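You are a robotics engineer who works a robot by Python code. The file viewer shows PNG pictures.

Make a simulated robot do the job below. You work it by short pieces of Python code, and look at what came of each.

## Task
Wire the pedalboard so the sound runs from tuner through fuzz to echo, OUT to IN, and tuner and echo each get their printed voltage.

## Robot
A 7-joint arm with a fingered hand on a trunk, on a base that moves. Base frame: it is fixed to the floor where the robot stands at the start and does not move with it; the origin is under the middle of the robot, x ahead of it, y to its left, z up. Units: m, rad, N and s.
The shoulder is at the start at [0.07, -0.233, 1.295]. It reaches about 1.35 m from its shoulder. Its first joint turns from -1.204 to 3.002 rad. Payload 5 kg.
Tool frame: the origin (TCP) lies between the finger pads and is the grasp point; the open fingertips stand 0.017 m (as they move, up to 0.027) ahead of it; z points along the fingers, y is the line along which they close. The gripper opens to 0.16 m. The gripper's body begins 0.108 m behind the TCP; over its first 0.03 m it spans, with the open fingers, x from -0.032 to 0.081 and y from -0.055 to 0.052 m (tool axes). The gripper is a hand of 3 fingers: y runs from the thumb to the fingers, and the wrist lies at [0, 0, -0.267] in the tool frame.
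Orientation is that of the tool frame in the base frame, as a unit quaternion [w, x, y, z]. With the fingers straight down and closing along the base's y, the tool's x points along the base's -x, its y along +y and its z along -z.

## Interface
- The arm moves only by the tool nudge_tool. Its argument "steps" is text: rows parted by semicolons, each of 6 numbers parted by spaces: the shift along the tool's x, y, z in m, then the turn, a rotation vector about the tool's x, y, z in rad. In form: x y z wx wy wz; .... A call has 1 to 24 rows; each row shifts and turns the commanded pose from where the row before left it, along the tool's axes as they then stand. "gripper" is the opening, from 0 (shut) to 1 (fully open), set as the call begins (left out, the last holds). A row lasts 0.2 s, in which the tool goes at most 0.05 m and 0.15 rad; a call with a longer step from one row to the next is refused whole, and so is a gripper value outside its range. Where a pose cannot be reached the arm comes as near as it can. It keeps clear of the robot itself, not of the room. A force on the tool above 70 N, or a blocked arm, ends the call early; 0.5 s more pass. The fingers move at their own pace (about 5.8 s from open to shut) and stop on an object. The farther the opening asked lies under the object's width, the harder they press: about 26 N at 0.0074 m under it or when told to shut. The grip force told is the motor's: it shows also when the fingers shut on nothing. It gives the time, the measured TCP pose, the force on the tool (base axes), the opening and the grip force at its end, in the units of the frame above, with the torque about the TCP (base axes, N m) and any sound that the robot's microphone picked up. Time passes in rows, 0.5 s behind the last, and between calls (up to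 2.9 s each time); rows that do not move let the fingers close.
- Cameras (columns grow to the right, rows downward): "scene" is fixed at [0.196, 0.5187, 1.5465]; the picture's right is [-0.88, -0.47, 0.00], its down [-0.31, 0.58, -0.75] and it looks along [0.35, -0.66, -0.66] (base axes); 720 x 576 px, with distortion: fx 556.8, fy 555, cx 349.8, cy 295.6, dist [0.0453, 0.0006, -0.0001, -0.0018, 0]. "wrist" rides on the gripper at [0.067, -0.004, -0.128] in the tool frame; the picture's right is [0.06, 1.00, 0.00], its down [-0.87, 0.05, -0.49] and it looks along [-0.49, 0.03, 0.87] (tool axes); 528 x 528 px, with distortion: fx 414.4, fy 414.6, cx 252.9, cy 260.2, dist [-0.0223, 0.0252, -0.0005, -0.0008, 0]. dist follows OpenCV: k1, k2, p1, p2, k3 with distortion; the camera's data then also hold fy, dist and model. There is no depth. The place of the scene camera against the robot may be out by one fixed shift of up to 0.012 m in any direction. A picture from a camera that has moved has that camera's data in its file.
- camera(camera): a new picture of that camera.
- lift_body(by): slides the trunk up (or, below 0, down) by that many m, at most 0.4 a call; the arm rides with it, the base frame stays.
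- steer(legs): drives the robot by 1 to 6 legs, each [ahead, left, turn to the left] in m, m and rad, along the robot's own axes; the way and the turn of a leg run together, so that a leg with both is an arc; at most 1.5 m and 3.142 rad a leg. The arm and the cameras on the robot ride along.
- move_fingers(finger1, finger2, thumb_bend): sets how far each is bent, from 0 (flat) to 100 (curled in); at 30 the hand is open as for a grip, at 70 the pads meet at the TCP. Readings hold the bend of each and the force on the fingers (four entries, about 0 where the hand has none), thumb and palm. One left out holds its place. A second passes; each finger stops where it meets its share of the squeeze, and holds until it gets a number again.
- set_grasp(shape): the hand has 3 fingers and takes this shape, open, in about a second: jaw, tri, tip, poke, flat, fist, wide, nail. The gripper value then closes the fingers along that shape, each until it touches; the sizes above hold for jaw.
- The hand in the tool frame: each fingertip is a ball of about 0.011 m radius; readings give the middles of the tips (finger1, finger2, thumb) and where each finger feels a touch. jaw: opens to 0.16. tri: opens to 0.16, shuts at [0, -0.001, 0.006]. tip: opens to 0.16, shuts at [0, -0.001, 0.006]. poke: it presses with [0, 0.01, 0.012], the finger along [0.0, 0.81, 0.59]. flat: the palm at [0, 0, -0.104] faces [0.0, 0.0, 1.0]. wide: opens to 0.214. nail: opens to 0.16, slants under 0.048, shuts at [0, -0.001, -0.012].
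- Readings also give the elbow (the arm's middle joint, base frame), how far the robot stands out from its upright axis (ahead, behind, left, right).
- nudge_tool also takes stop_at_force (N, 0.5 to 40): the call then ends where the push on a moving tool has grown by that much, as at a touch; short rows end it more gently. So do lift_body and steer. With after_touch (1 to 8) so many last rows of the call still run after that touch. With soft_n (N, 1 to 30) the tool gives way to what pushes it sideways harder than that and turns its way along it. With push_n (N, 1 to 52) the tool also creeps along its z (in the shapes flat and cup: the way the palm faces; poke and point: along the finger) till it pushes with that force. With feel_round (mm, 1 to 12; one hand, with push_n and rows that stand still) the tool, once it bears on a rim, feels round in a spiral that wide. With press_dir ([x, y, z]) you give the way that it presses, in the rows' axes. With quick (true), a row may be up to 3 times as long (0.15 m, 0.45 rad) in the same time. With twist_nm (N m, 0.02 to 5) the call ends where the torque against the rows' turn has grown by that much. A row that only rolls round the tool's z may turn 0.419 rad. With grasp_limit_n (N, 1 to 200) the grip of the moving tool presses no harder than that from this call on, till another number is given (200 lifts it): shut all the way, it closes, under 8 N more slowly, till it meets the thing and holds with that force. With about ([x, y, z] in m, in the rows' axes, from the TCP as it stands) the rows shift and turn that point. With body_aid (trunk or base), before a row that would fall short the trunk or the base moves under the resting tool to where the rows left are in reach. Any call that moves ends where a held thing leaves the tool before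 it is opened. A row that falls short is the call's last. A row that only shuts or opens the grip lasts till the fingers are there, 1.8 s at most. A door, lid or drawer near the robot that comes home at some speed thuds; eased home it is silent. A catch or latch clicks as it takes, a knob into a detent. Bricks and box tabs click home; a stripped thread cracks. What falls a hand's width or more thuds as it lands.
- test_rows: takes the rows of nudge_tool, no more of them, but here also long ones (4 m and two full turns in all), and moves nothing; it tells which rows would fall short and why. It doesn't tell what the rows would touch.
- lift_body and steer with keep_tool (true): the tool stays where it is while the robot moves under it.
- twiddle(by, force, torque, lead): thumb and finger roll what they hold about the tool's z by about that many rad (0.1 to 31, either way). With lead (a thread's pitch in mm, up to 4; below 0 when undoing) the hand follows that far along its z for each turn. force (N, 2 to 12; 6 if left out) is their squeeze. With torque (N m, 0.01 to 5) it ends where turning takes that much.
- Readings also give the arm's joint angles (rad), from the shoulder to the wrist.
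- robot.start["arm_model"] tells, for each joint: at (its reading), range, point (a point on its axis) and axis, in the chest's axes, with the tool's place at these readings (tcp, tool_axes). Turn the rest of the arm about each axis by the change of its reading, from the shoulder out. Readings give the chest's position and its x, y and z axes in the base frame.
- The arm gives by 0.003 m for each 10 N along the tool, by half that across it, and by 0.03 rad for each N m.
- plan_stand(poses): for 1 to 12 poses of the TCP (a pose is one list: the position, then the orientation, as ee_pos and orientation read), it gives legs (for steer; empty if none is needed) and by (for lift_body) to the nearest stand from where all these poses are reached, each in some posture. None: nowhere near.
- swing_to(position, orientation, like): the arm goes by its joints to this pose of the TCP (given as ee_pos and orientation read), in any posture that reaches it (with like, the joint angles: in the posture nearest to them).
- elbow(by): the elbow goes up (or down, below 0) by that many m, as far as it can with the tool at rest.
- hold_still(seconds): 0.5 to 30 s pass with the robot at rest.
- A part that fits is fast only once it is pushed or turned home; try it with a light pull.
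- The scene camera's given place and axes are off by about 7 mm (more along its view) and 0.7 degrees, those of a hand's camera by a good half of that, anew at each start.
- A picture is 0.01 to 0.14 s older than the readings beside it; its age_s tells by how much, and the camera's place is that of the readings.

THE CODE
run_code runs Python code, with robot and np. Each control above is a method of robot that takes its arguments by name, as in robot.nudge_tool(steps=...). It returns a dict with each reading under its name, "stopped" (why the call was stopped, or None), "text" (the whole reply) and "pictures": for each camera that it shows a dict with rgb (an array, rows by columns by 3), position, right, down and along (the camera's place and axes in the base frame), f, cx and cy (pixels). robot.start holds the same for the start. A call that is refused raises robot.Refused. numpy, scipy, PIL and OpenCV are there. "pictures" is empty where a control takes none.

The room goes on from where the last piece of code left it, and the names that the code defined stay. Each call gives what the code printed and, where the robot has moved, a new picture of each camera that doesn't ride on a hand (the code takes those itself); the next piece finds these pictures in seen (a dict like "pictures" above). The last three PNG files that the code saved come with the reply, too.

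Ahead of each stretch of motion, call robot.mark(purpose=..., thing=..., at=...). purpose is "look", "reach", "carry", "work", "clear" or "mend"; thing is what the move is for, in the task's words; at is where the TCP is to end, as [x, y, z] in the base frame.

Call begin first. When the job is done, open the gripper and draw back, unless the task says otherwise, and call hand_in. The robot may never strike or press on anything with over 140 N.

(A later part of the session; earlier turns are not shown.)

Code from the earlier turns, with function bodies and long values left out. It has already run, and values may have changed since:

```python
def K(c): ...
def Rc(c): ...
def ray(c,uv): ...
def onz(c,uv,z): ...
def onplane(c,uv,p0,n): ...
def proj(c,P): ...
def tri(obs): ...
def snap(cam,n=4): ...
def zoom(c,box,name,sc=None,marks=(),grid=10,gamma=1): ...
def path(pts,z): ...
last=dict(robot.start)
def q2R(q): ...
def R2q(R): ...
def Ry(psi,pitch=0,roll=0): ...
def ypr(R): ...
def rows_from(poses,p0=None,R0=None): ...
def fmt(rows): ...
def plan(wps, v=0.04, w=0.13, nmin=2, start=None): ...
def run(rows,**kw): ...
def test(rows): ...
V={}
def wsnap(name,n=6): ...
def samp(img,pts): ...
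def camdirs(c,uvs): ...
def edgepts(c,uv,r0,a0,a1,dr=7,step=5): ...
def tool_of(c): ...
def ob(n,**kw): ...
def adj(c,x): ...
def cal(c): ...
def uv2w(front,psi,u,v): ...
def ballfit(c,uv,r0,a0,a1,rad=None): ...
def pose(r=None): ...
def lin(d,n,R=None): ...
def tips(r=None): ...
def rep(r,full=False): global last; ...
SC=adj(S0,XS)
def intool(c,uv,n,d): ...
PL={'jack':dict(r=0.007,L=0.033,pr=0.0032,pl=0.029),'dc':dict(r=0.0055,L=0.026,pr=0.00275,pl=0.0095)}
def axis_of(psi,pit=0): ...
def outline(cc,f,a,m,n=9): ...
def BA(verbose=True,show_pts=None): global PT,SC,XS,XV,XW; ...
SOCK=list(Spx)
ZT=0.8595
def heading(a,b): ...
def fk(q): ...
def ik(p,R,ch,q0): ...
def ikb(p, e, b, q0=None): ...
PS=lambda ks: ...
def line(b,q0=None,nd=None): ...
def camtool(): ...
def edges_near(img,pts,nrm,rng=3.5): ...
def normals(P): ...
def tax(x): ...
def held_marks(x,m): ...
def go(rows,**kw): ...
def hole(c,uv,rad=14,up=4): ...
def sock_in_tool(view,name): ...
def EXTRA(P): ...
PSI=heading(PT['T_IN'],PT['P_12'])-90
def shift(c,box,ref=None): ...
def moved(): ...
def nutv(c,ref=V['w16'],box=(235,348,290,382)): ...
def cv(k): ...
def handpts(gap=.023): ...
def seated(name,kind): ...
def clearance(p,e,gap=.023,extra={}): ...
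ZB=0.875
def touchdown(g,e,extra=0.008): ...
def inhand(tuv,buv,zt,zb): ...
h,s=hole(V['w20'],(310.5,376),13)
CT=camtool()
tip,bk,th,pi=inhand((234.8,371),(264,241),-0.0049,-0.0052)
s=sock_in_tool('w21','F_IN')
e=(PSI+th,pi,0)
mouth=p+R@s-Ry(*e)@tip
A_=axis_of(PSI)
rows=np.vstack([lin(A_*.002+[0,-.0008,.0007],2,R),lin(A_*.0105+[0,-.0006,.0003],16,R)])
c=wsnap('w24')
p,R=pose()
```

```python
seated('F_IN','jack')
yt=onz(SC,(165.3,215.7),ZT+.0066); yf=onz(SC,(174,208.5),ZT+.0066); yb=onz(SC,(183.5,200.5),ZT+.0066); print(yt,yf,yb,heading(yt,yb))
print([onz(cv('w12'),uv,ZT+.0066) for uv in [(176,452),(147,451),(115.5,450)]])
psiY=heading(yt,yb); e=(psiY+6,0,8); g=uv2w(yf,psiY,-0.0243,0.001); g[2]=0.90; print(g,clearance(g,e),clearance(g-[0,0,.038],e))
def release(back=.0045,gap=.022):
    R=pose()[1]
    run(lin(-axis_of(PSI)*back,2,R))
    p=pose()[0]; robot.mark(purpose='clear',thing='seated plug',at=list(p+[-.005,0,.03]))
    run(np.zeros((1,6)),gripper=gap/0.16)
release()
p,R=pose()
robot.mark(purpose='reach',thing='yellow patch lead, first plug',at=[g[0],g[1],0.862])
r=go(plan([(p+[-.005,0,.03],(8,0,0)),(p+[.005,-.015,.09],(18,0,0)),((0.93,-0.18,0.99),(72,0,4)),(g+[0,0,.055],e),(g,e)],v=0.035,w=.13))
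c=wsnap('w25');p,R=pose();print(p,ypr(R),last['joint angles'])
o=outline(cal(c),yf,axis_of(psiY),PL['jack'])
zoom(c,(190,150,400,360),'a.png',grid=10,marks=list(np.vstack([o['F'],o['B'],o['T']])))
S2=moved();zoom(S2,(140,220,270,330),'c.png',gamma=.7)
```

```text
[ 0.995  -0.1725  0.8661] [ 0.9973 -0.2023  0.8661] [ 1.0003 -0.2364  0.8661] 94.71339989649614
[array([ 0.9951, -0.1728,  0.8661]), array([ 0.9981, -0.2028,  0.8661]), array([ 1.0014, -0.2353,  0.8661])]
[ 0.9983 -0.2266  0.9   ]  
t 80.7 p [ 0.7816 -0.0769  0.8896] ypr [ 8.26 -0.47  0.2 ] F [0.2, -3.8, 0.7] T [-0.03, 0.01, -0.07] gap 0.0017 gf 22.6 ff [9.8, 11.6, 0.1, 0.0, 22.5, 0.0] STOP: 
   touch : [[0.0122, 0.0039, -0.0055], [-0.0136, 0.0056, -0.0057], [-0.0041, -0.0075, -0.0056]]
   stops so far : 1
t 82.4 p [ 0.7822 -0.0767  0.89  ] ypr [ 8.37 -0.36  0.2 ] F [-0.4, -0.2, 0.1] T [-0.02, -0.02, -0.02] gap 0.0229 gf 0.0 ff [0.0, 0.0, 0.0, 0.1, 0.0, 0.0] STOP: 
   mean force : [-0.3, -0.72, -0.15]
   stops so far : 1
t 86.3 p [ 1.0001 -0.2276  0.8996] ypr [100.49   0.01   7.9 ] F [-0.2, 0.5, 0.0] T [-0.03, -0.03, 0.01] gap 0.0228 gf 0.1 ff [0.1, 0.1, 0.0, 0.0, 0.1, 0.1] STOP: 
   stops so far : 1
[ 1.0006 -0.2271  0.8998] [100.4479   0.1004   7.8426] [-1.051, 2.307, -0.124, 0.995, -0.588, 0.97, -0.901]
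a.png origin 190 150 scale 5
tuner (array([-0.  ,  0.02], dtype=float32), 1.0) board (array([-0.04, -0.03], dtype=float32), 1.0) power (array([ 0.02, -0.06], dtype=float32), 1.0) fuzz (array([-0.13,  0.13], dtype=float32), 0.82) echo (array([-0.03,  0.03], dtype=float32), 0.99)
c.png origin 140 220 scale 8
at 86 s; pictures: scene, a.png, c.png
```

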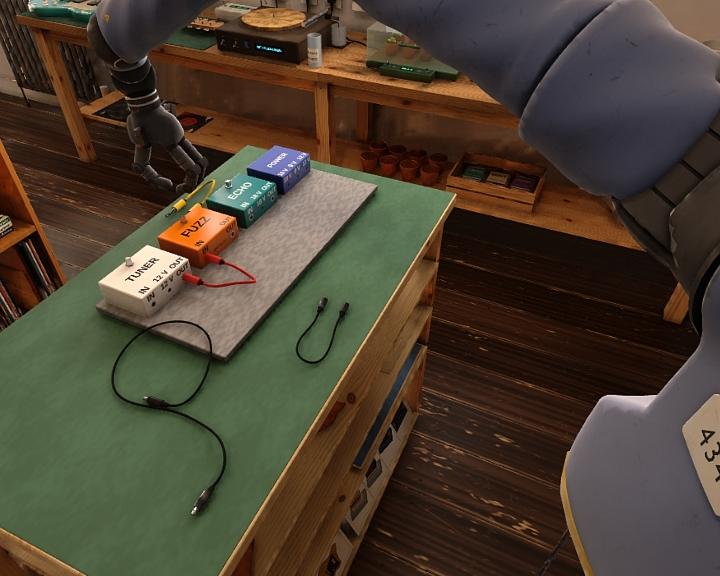

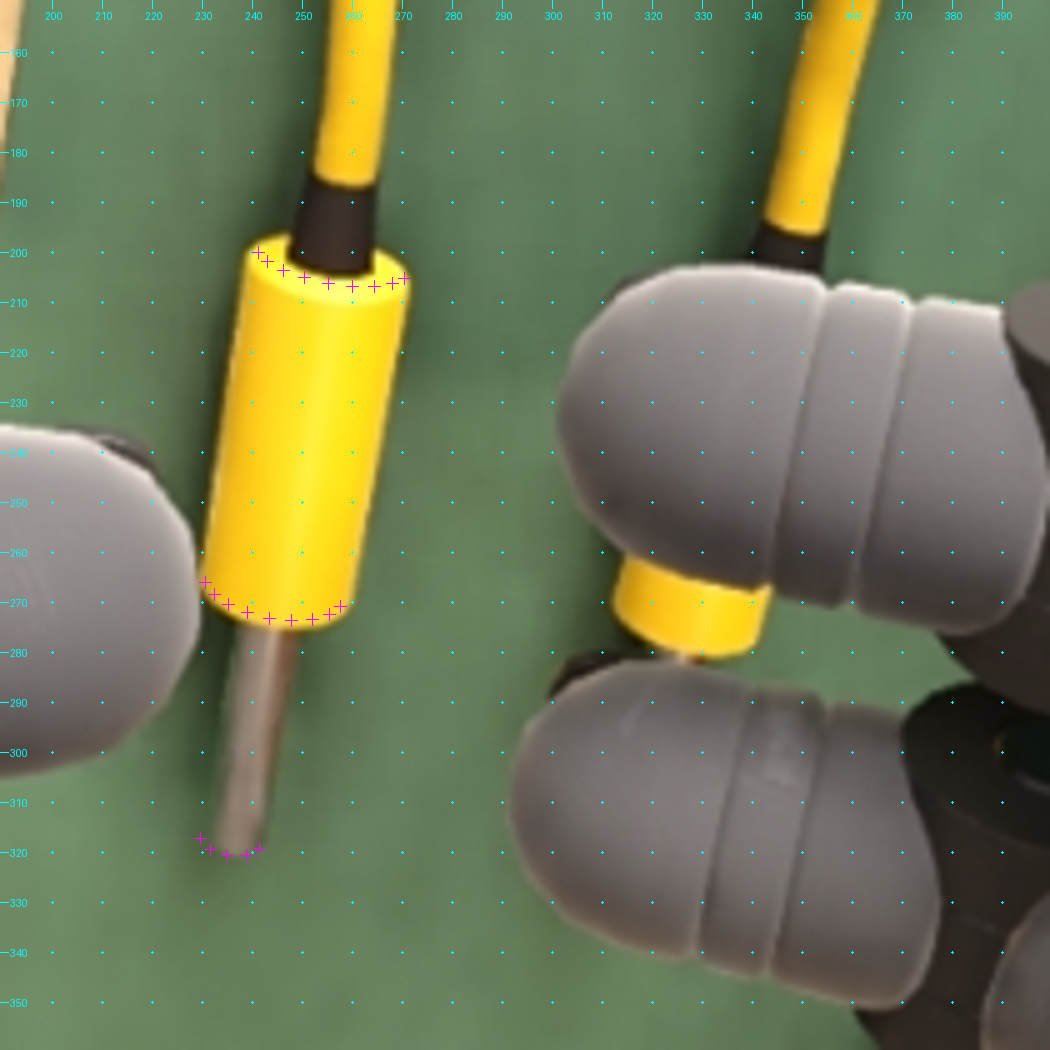

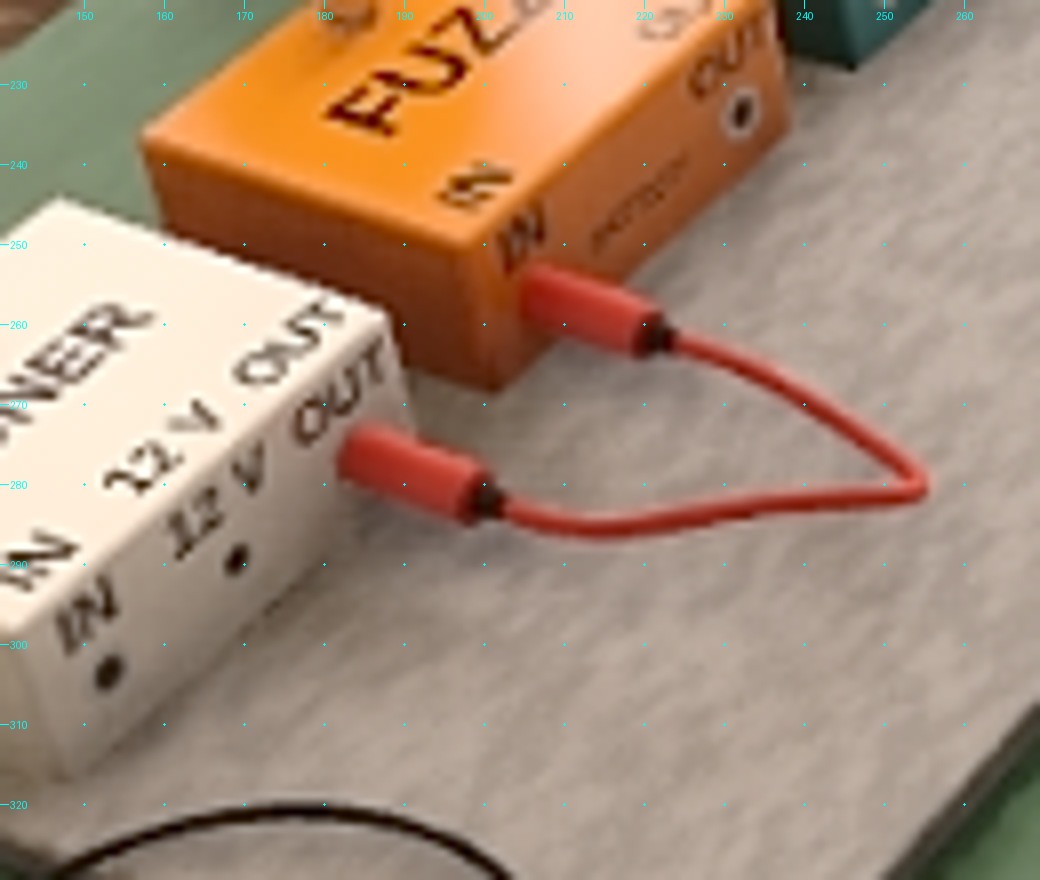

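```python
PL['jack']['r']=.007
c=cv('w25'); b=onz(c,(255.3,203),ZT+.007); f=onz(c,(245,267.5),ZT+.007); t=onz(c,(237,318),ZT+.007); psiY=heading(t,b); print(b,f,t,psiY,np.linalg.norm(f-b))
yf=(b+f)/2+axis_of(psiY)*.016
e=(psiY+6,0,9); g=uv2w(yf,psiY,-0.0243,0.0018); g[2]=0.866
r=touchdown(g,e)
if r['stopped'] and r['ee_pos'][2]<0.865:
    r=run(np.zeros((4,6)),gripper=0,grasp_limit_n=8,push_n=3)
c=wsnap('w26');p,R=pose();print(p,ypr(R))
zoom(c,(160,195,350,385),'a.png',grid=10,marks=proj(CT,[tip,bk]))
```

```text
[ 1.0001 -0.2332  0.8665] [ 0.9971 -0.2018  0.8665] [ 0.9942 -0.1731  0.8665] 95.59261799525709 0.031610639753890196
t 89.5 p [ 0.9964 -0.2266  0.8626] ypr [101.57  -0.     8.89] F [0.3, -0.1, 1.4] T [0.01, 0.01, -0.01] gap 0.0229 gf 0.0 ff [0.1, 0.7, 0.0, 0.0, 0.0, 0.0] STOP: stopped in row 13: the force on the tool changed by as much as was asked; the commanded pose now lies on the row's line, as far along as the tool got
   touch : [None, [-0.0155, 0.0337, -0.0047], None]
   stops so far : 1
t 91.8 p [ 0.9964 -0.2267  0.8623] ypr [101.63  -0.08   8.8 ] F [-0.7, -0.7, 2.5] T [0.0, 0.02, -0.01] gap 0.0037 gf 7.7 ff [3.1, 5.8, 0.0, 0.0, 8.1, 0.0] STOP: 
   mean force : [-0.35, -0.01, 2.85]
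   touch : [[0.0132, 0.0031, -0.0062], [-0.0127, 0.0034, -0.0065], [-0.0036, -0.0065, -0.0048]]
   stops so far : 1
[ 0.997  -0.2275  0.8618] [101.5371  -0.0729   8.7862]
a.png origin 160 195 scale 5
at 92 s; pictures: scene, a.png
```

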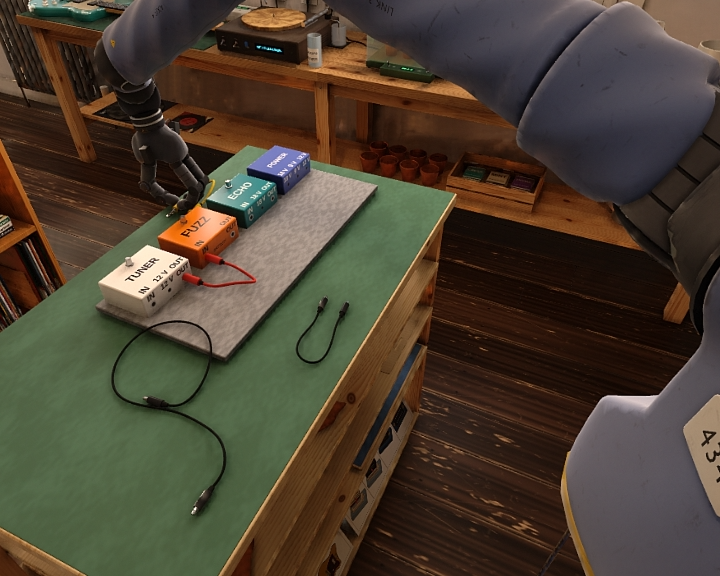

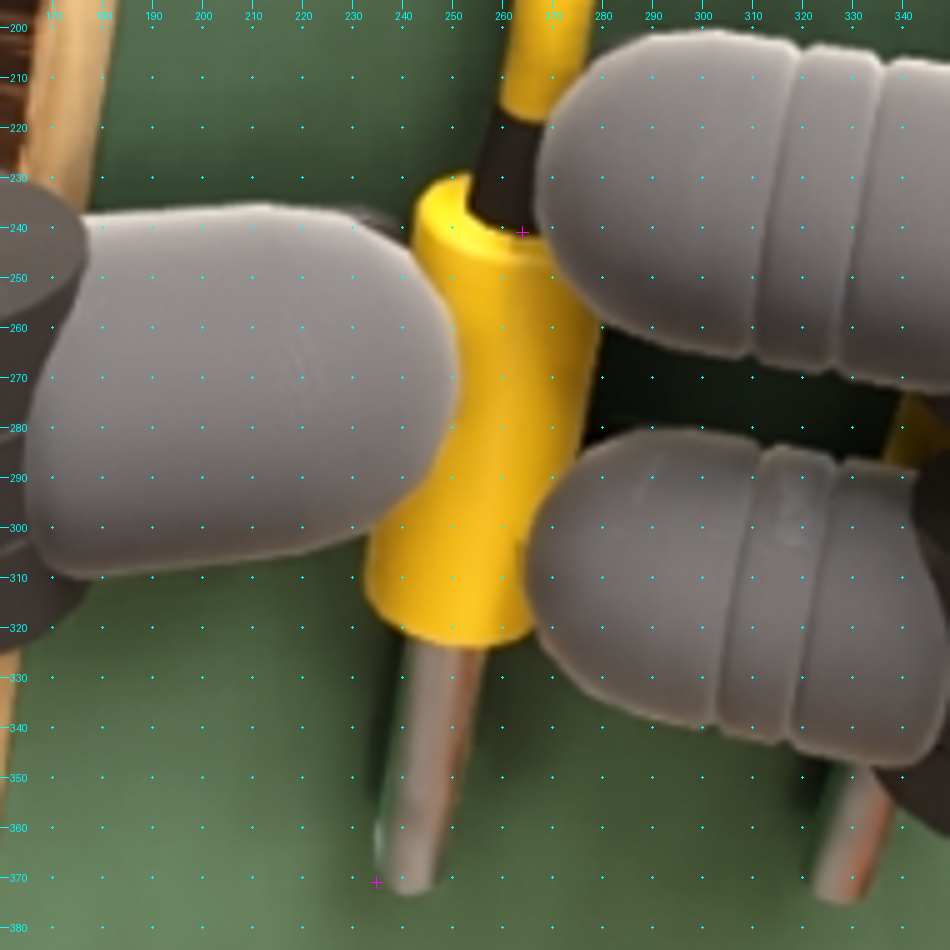

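```python
p,R=pose()
robot.mark(purpose='carry',thing='yellow plug to echo IN',at=[0.725,-0.221,0.895])
rows=np.vstack([lin([0,0,d],1,R) for d in (.004,.008,.008,.012)]+[plan([((0.99,-0.225,1.03),(98,0,6)),((0.96,-0.22,1.15),(80,0,0))],v=0.028,start=(p+[0,0,.032],R))])
r=go(rows)
c=wsnap('w27');p,R=pose();print(p,ypr(R))
zoom(c,(0,0,528,528),'a.png',grid=50)
```

```text
t 95.9 p [ 0.9591 -0.218   1.1507] ypr [80.51  0.1   0.24] F [0.2, 0.8, 0.3] T [0.05, 0.0, 0.03] gap 0.0035 gf 7.9 ff [3.3, 5.2, 0.0, 0.1, 7.7, 0.0] STOP: 
   touch : [[0.0112, 0.003, -0.0057], [-0.0134, 0.0039, -0.0054], [-0.0038, -0.0077, -0.005]]
   stops so far : 1
[ 0.9565 -0.219   1.1509] [80.3661  0.2156  0.1445]
a.png origin 0 0 scale 2
at 97 s; pictures: scene, a.png
```

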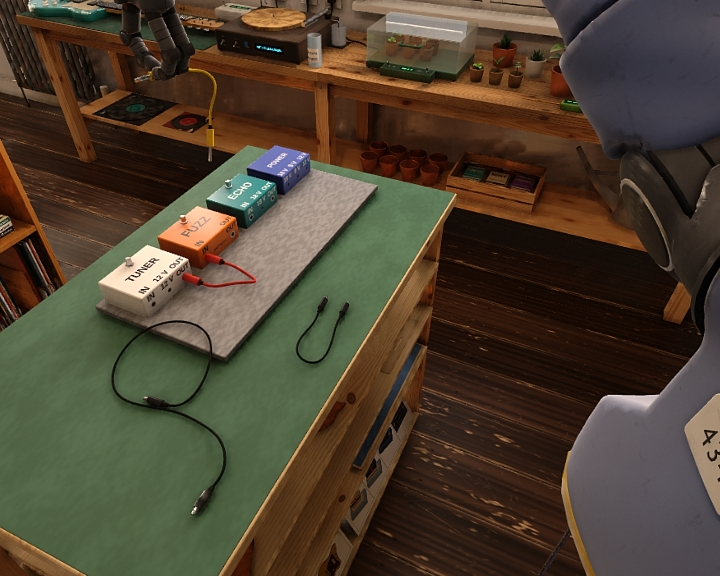

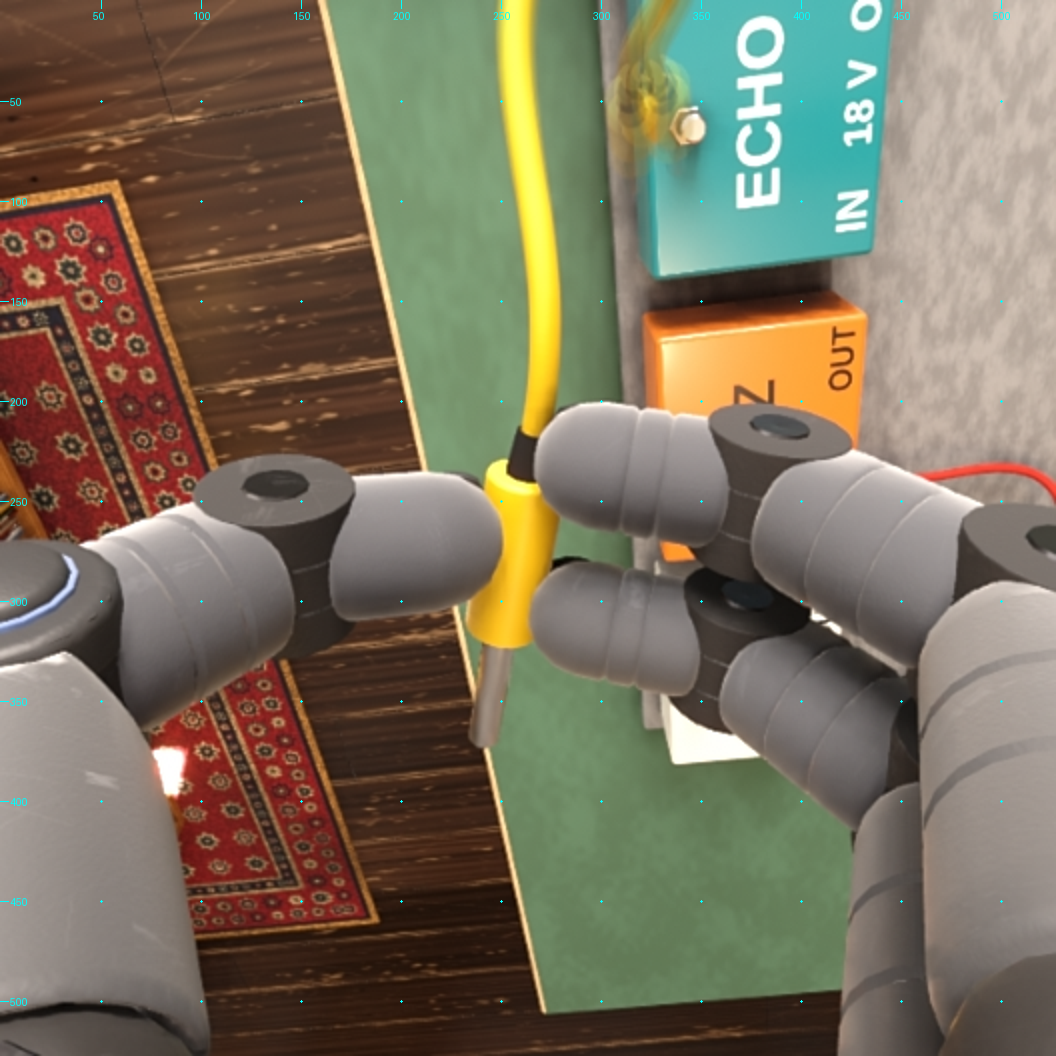

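```python
print('free tip',onplane(SC,(210,160),[0.93,-0.29,0],[0,1,0]))
tip,bk,th,pi=inhand((241.5,370.3),(261.5,237),-0.0040,-0.0035)
e=(PSI+th,pi+.3,0); tgt=PT['E_IN']-axis_of(PSI)*0.028+[0,0.006,0.004]-Ry(*e)@tip; print(tgt)
rows=plan([((0.86,-0.21,1.15),(35,0,0)),((0.785,-0.21,1.10),(8,0,0)),((0.775,-0.21,1.045),e),((0.765,-0.21,0.98),e),((tgt[0]+.008,tgt[1],0.925),e),(tgt,e)],v=0.025,w=.11)
r=go(rows); print(r['joint angles'])
```

```text
free tip [ 0.9523 -0.29    0.9505]
tip [-0.0535 -0.0046 -0.004 ] back [ 0.008  -0.0008 -0.0035] len 0.0616 yaw 3.54 pitch 0.47
[ 0.7269 -0.2156  0.8937]
t 105.0 p [ 0.7297 -0.2127  0.8937] ypr [4.7  1.14 0.28] F [-0.2, 0.2, -0.4] T [0.03, 0.01, -0.02] gap 0.0035 gf 8.0 ff [3.3, 5.1, 0.0, 0.0, 7.7, 0.1] STOP: 
   touch : [[0.0105, 0.0031, -0.0047], [-0.0129, 0.0038, -0.0061], [-0.0041, -0.0079, -0.0037]]
   stops so far : 1
[0.056, 1.901, -0.52, 1.847, -1.054, 0.204, 0.709]
at 105 s; pictures: scene
```

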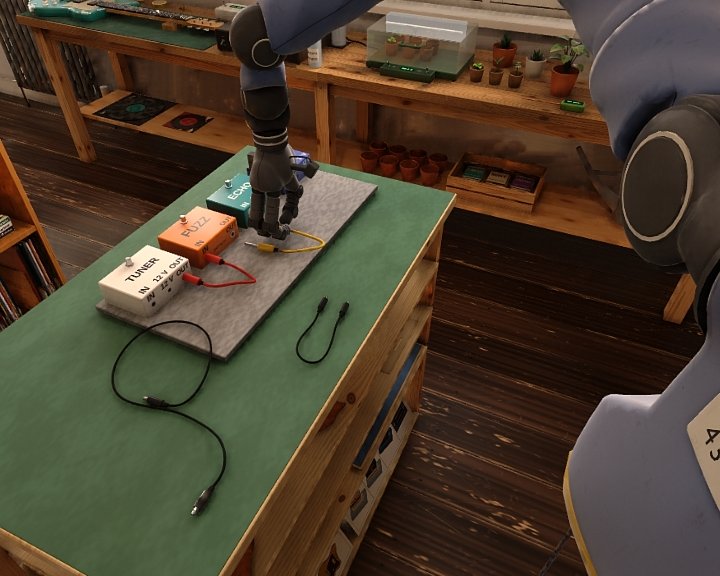

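```python
c=wsnap('w28');p,R=pose();print(p,ypr(R))
zoom(c,(0,0,528,528),'a.png',grid=50,marks=proj(cal(c),[PT[k] for k in SOCK]))
zoom(c,(115,200,395,450),'b.png',grid=10,marks=proj(CT,[tip,bk]),gamma=.7,sc=4)
S2=snap('scene',4)
zoom(S2,(200,150,350,300),'c.png',gamma=.7)
```

```text
[ 0.73   -0.2152  0.8924] [4.5265 1.1113 0.0861]
a.png origin 0 0 scale 2
b.png origin 115 200 scale 4
c.png origin 200 150 scale 7
at 105 s; pictures: a.png, b.png, c.png
```

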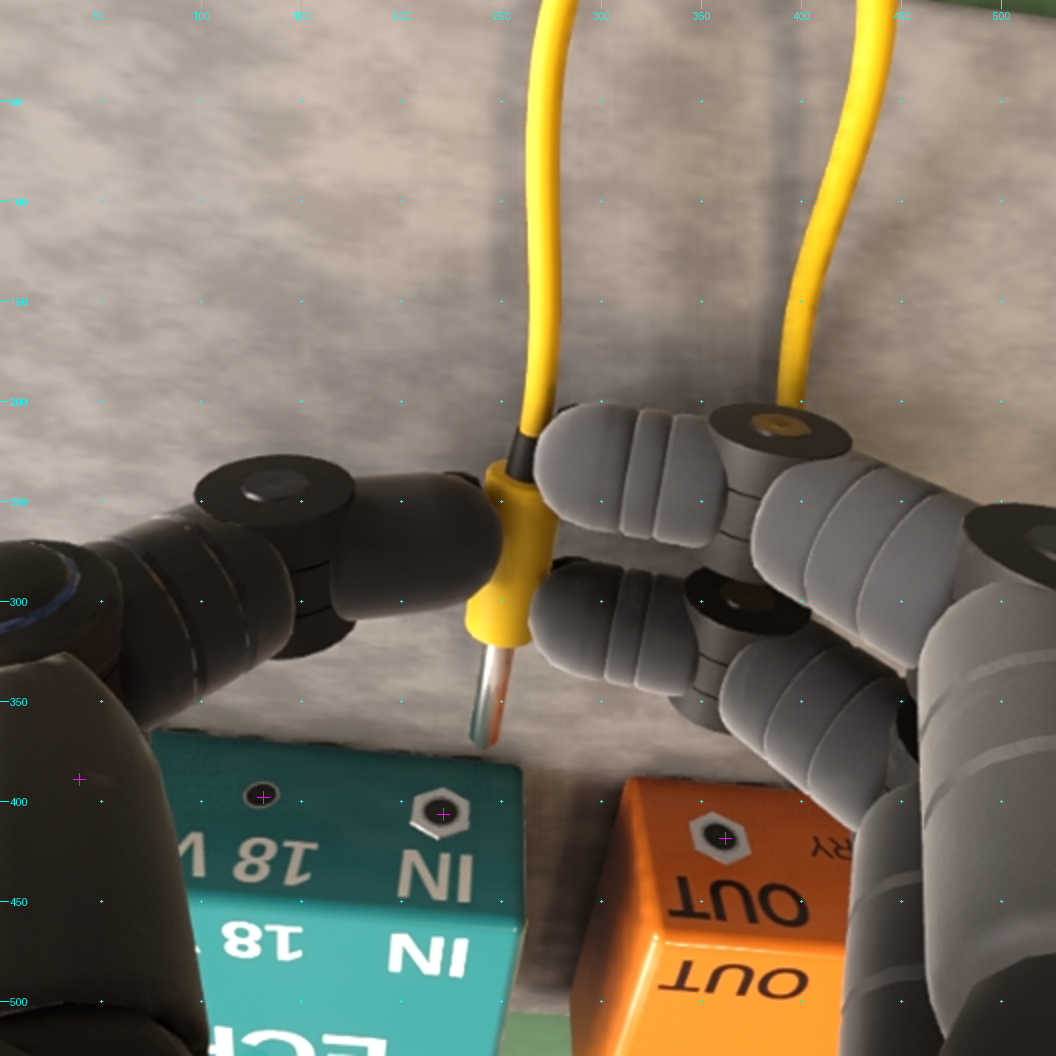

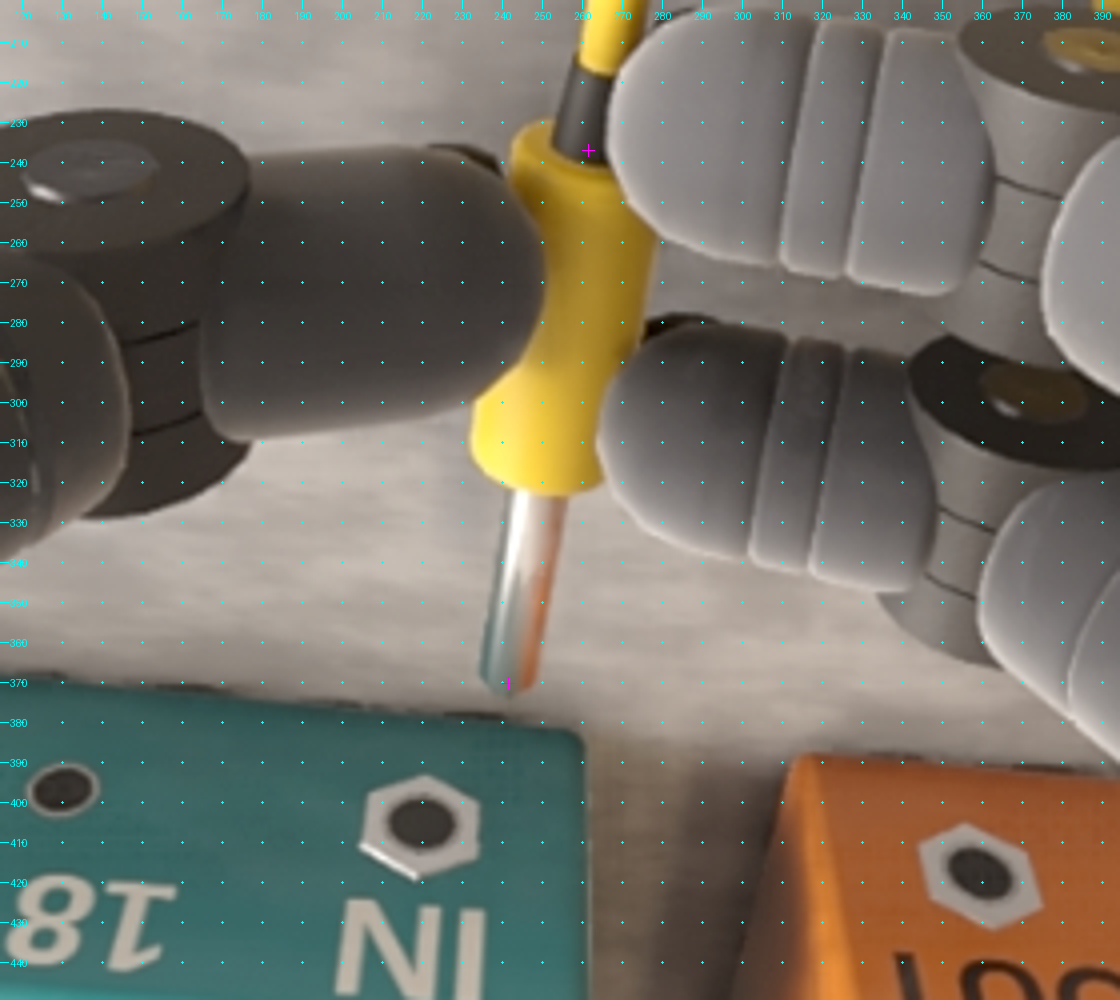

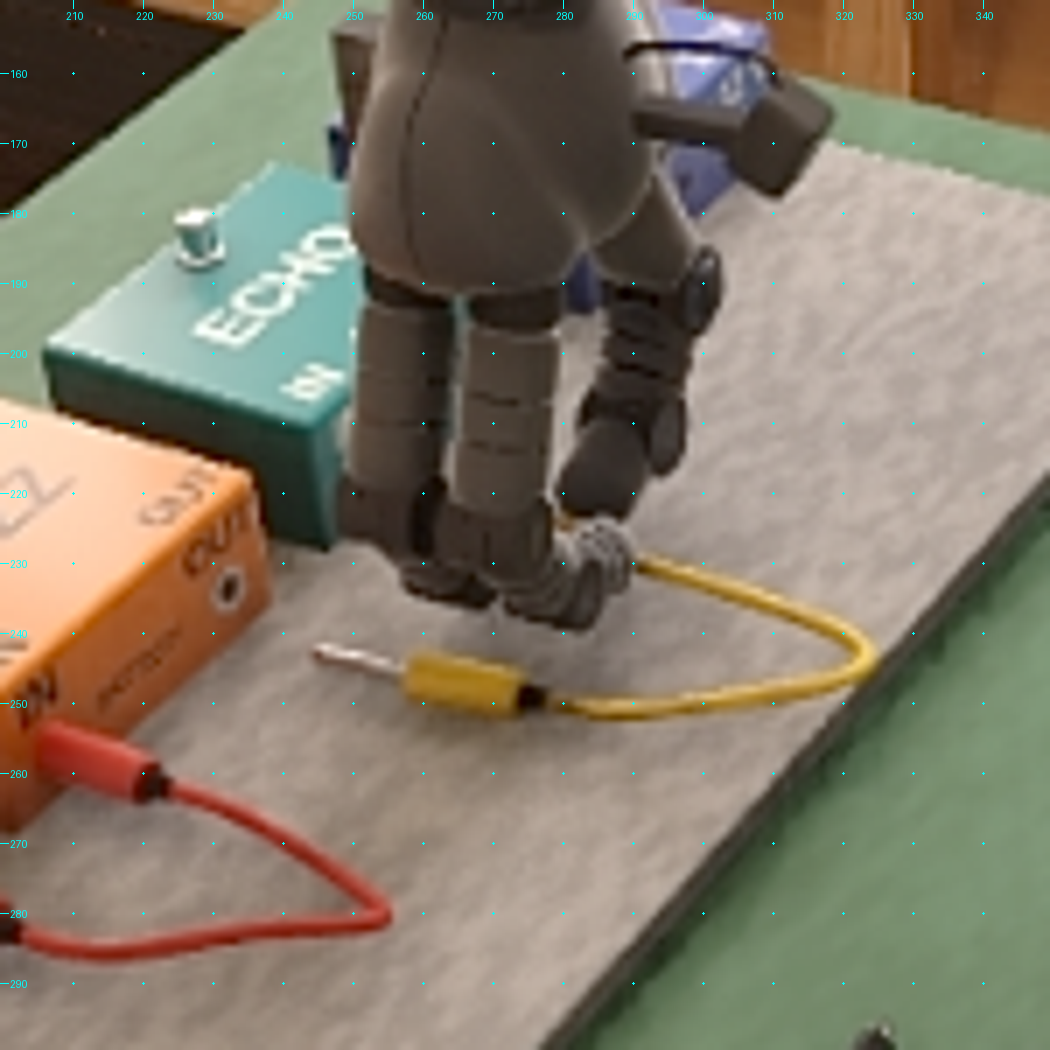

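```python
for k,uv,rad in [('E_IN',(219.8,405),12),('F_OUT',(359.5,418),11)]:
    h,s=hole(V['w28'],uv,rad); print(k,h,s); ob(k,w28=tuple(h)+(.3,))
ob('E_18',w28=(130.1,396.8,.4))
BA(False,show_pts=lambda n:n in ('E_IN','F_OUT')); CT=camtool(); PSI=heading(PT['T_IN'],PT['P_12'])-90; A_=axis_of(PSI)
tip,bk,th,pi=inhand((241.4,369.8),(261.3,236.7),-0.0038,-0.003)
s=sock_in_tool('w28','E_IN'); p,R=pose(); print(PSI,XV['w28'],R@(s-tip))
e=(PSI+th,pi,0); mouth=p+R@s-Ry(*e)@tip
robot.mark(purpose='work',thing='push yellow plug into echo IN',at=list(mouth+A_*.03))
rows=np.vstack([plan([(mouth-A_*.009,e),(mouth-A_*.003,e)],v=0.006),lin(A_*.012,8,Ry(*e))])
r=run(rows,stop_at_force=3)
c=wsnap('w29');p,R=pose();print(p,ypr(R),'depth',(p-mouth)@A_)
zoom(c,(150,195,360,425),'a.png',grid=10,marks=proj(CT,[tip,bk]),gamma=.7)
```

```text
E_IN [220.0326 405.4321] (np.float64(17.25), np.float64(14.0))
F_OUT [359.5695 417.9626] (np.float64(16.75), np.float64(13.25))
XW [-0.002  -0.0016 -0.0048 -0.0032  0.0097  0.0036] [0.0006 0.0006 0.0011 0.003  0.0027 0.0026]
XS [ 0.0026  0.0124  0.0055  0.0144  0.0001 -0.0007] [0.0059 0.0045 0.0029 0.0042 0.0052 0.0031]
F_OUT [ 0.8074 -0.1574  0.8927] [0.0008 0.0006 0.0011]
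E_IN [ 0.8087 -0.2214  0.8928] [0.0008 0.0006 0.0011]
tip [-0.0534 -0.0047 -0.0038] back [ 0.0078 -0.0009 -0.003 ] len 0.0614 yaw 3.56 pitch 0.75
1.10363226638232 [ 0.0006  0.0003 -0.0002  0.0001 -0.0002  0.0001] [ 0.025  -0.0065 -0.0028]
t 108.3 p [ 0.764  -0.2204  0.8899] ypr [4.59 0.46 0.02] F [0.0, 0.4, 1.4] T [0.0, -0.01, 0.0] gap 0.0037 gf 8.0 ff [3.4, 5.3, 0.0, 0.0, 7.6, 0.0] STOP: 
   touch : [[0.0106, 0.0033, -0.0055], [-0.0128, 0.0045, -0.0067], [-0.0034, -0.0077, -0.0054]]
   stops so far : 1
[ 0.7626 -0.2207  0.8894] [ 4.6016  0.5872 -0.1291] depth 0.0075701289214375736
a.png origin 150 195 scale 4
at 108 s; pictures: scene, a.png
```

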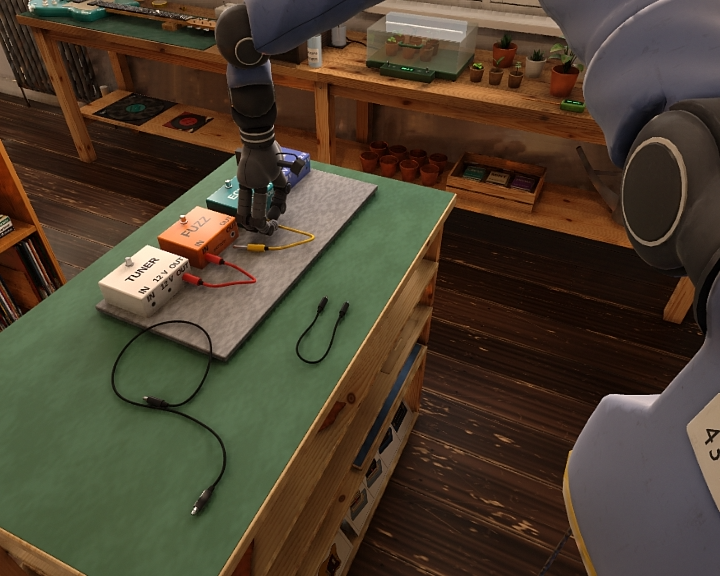

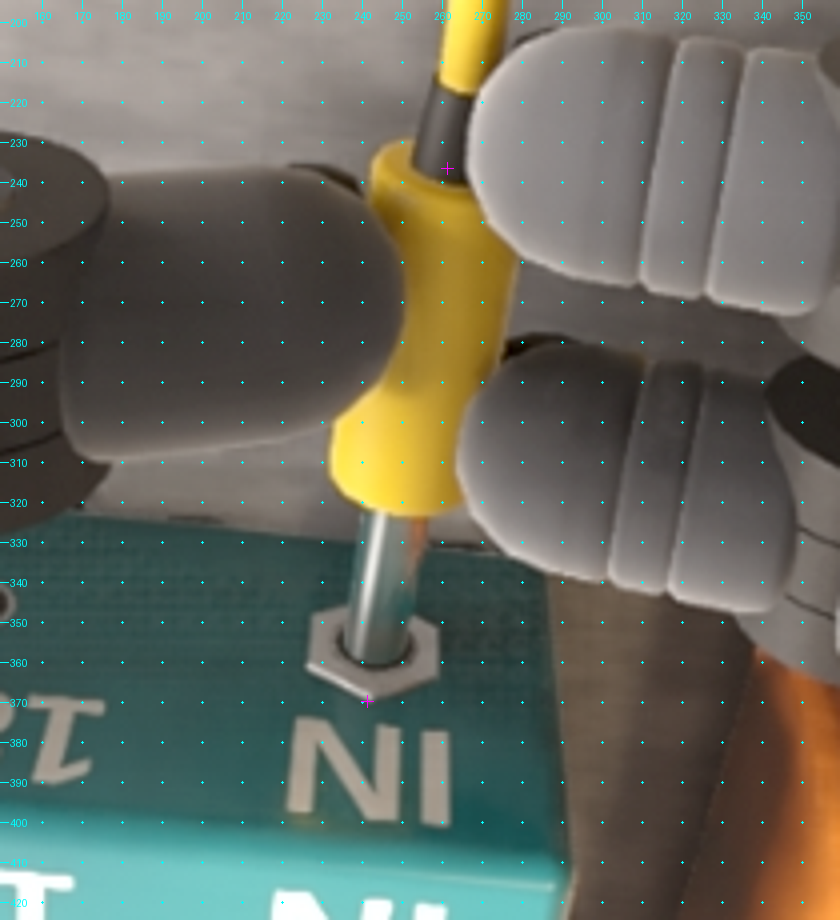

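```python
R=pose()[1]
rows=np.vstack([lin(A_*.0045+[0,-.0002,.0004],3,R),lin(A_*.008+[0,-.0008,.0004],8,R),lin(A_*.013+[0,-.0003,.0002],13,R)])
r=run(rows,stop_at_force=28,grasp_limit_n=22)
c=wsnap('w30');p,R=pose();print(p,ypr(R),'depth',(p-mouth)@A_)
zoom(c,(150,195,360,425),'a.png',grid=10,marks=proj(CT,[tip,bk]),gamma=.7)
S2=snap('scene',4)
zoom(S2,(190,180,320,300),'c.png',gamma=.7)
```

```text
t 113.4 p [ 0.7849 -0.2197  0.8898] ypr [4.93 0.57 0.02] F [-19.8, 1.6, 2.0] T [0.0, -0.18, 0.17] gap 0.0014 gf 22.7 ff [13.2, 20.0, 0.0, 0.0, 20.8, 0.1] STOP: 
   touch : [[0.0099, 0.0032, -0.0027], [-0.0149, 0.0068, -0.007], [-0.0043, -0.0073, -0.0038]]
   heard : snap
   stops so far : 1
[ 0.7846 -0.2215  0.8901] [ 4.7494  0.5766 -0.0062] depth 0.02962691084991491
a.png origin 150 195 scale 4
c.png origin 190 180 scale 8
at 114 s; pictures: scene, a.png, c.png
```

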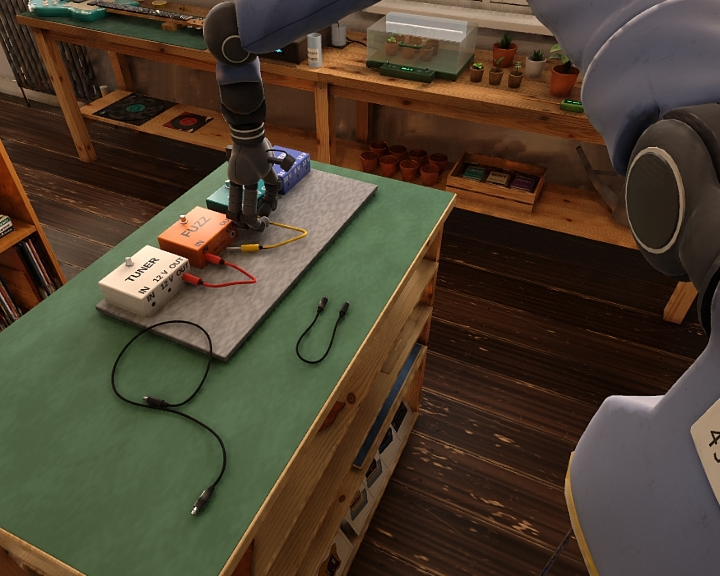

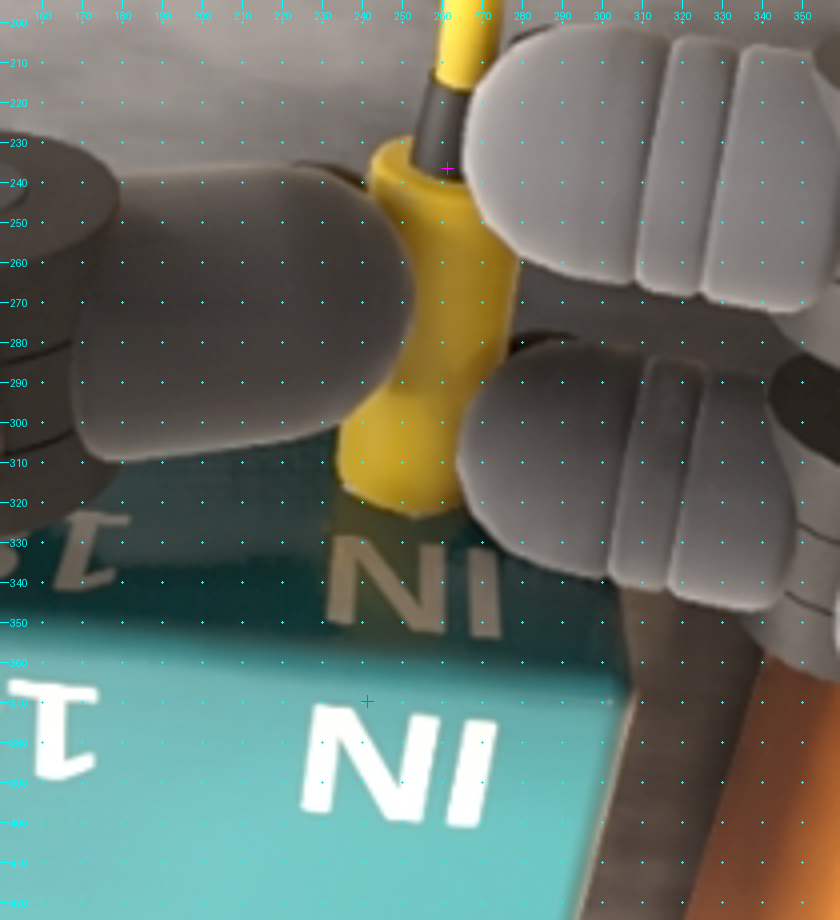

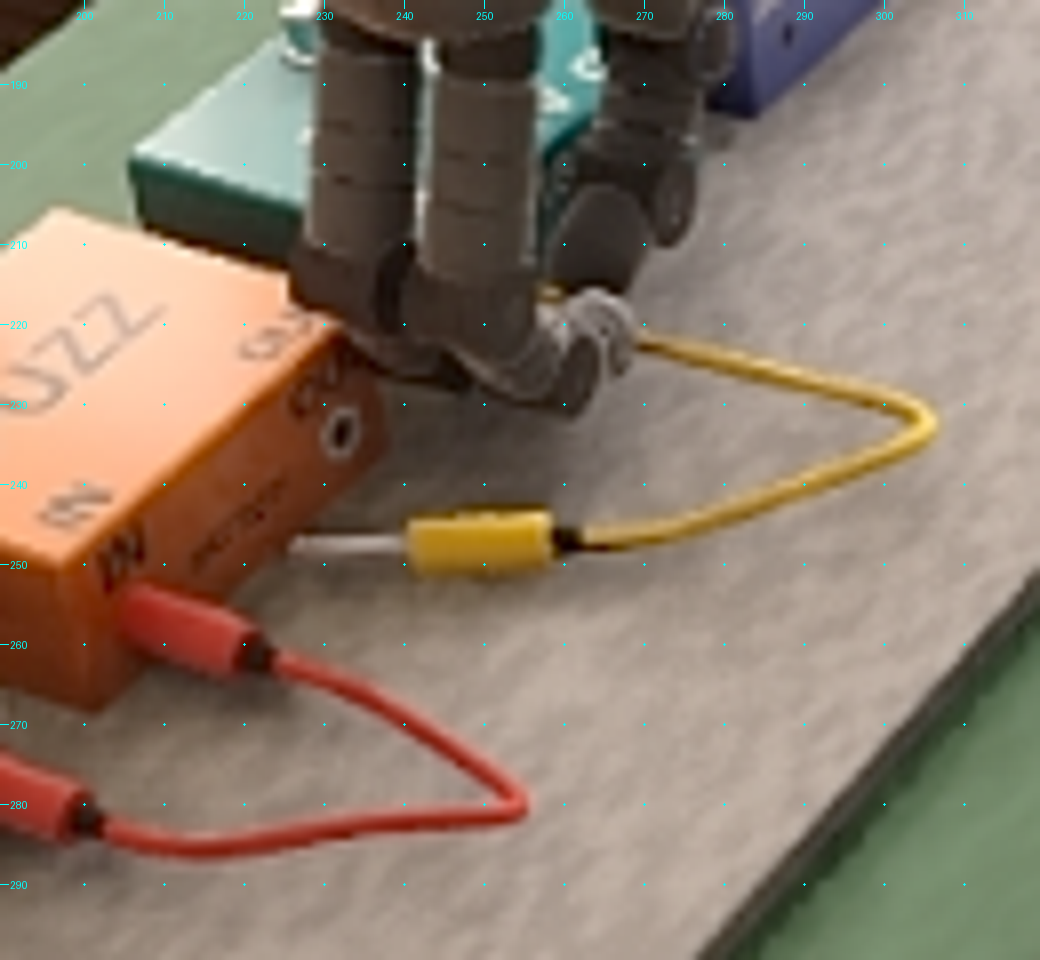

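```python
seated('E_IN','jack')
z=ZB+.007; t=onz(SC,(225.3,247.5),z); f=onz(SC,(241,247.7),z); b=onz(SC,(258.3,246.8),z); psiB=heading(t,b); print(t,f,b,psiB,heading(f,b),np.linalg.norm(t-b),np.linalg.norm(f-b))
fB=(f+b)/2+axis_of(psiB)*.016
red=[onz(SC,uv,.892) for uv in [(224,262),(235,266),(246,273),(255,280)]]; print(red)
ex={'redcord%d'%i:(red[i],red[i+1],.003) for i in range(3)}
g=uv2w(fB,psiB,-0.0243,0); g[2]=0.8755
for dy in (6,3,0):
    for roll in (0,-4,-8): print(dy,roll,clearance(g+[0,0,-roll*.00015],(psiB+dy,0,roll),extra=ex))
```

```text
[ 0.802  -0.1257  0.882 ] [ 0.7752 -0.1392  0.882 ] [ 0.7476 -0.157   0.882 ] 29.896104172161696 32.8452308859127 0.06283028243334696 0.03285887513262868
[array([ 0.768 , -0.0792,  0.892 ]), array([ 0.7433, -0.0791,  0.892 ]), array([ 0.7141, -0.072 ,  0.892 ]), array([ 0.6887, -0.0635,  0.892 ])]
6 0 fuzz 14.9(th1), echo 4.5(th1), board 4.4(th0), F_INcord 11.4(f21), E_IN 10.9(th1), redcord0 12.0(f21), redcord1 12.0(f21)
6 -4 fuzz 14.8(th1), echo 8.2(th1), board 4.0(f10), F_INcord 8.5(f21), E_IN 14.3(th1), redcord0 10.0(f21), redcord1 9.7(f21)
6 -8 echo 12.3(th1), board 3.0(f10), F_INcord 5.5(f21), redcord0 8.1(f21), redcord1 7.3(f21)
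3 0 echo 7.0(th1), board 4.4(th0), F_INcord 10.7(f21), E_IN 9.6(th1), E_INcord 14.1(th1), redcord0 10.6(f21), redcord1 10.6(f21)
3 -4 echo 10.3(th1), board 4.0(f10), F_INcord 7.6(f21), E_IN 13.0(th1), redcord0 8.3(f21), redcord1 8.3(f21)
3 -8 echo 14.0(th1), board 3.0(f10), F_INcord 4.4(f21), redcord0 6.0(f21), redcord1 5.7(f21)
0 0 echo 9.7(th1), board 4.4(th0), F_INcord 10.0(f21), E_IN 8.4(th1), E_INcord 12.6(th1), redcord0 9.6(f21), redcord1 9.6(f21)
0 -4 echo 12.7(th1), board 4.0(f10), F_INcord 7.0(f21), E_IN 12.0(th1), redcord0 7.0(f21), redcord1 7.0(f21)
0 -8 board 3.0(f10), F_INcord 3.7(f21), redcord0 4.3(f21), redcord1 4.3(f21)
at 114 s; pictures: none, as the robot has not moved
```

```python
release(back=.0058)
p,R=pose(); psiB=30.5
e=(psiB+5.5,0,-2); g=uv2w(fB,psiB,-0.0245,0); g[2]=0.897
robot.mark(purpose='reach',thing='yellow patch lead, second plug',at=[g[0],g[1],0.876])
r=go(plan([(p+[-.004,0,.022],(5,0,0)),(g+[-.002,-.02,.022],(24,0,-2)),(g,e)],v=0.018,w=.12))
c=wsnap('w31');p,R=pose();print(p,ypr(R),g)
o=outline(cal(c),fB,axis_of(psiB),PL['jack'])
zoom(c,(160,170,350,360),'a.png',grid=10,marks=list(np.vstack([o['F'],o['B'],o['T']])))
```

```text
t 114.5 p [ 0.7848 -0.2196  0.8898] ypr [ 4.81  0.35 -0.1 ] F [-2.4, -0.2, 1.8] T [0.02, -0.09, 0.09] gap 0.0014 gf 21.8 ff [10.1, 18.2, 0.0, 0.0, 21.6, 0.0] STOP: 
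   touch : [[0.0103, 0.0024, -0.0036], [-0.0156, 0.0058, -0.0051], [-0.0054, -0.0069, -0.004]]
   stops so far : 1
t 115.8 p [ 0.7846 -0.2199  0.8897] ypr [4.7  0.46 0.02] F [-0.5, -0.3, -0.2] T [0.0, -0.04, 0.02] gap 0.0243 gf 0.1 ff [0.0, 1.0, 0.1, 0.0, 0.0, 0.1] STOP: 
   mean force : [-1.34, -0.71, 0.61]
   touch : [None, [-0.0253, 0.0511, -0.0239], None]
   stops so far : 1
t 118.0 p [ 0.7534 -0.1531  0.8991] ypr [36.01 -0.31 -2.03] F [0.1, -1.2, -0.3] T [-0.03, 0.0, 0.0] gap 0.0223 gf 0.0 ff [0.0, 0.0, 0.1, 0.1, 0.0, 0.0] STOP: 
   stops so far : 1
[ 0.7533 -0.1534  0.8991] [36.0232 -0.1909 -2.093 ] [ 0.7541 -0.1525  0.897 ]
a.png origin 160 170 scale 5
at 118 s; pictures: scene, a.png
```

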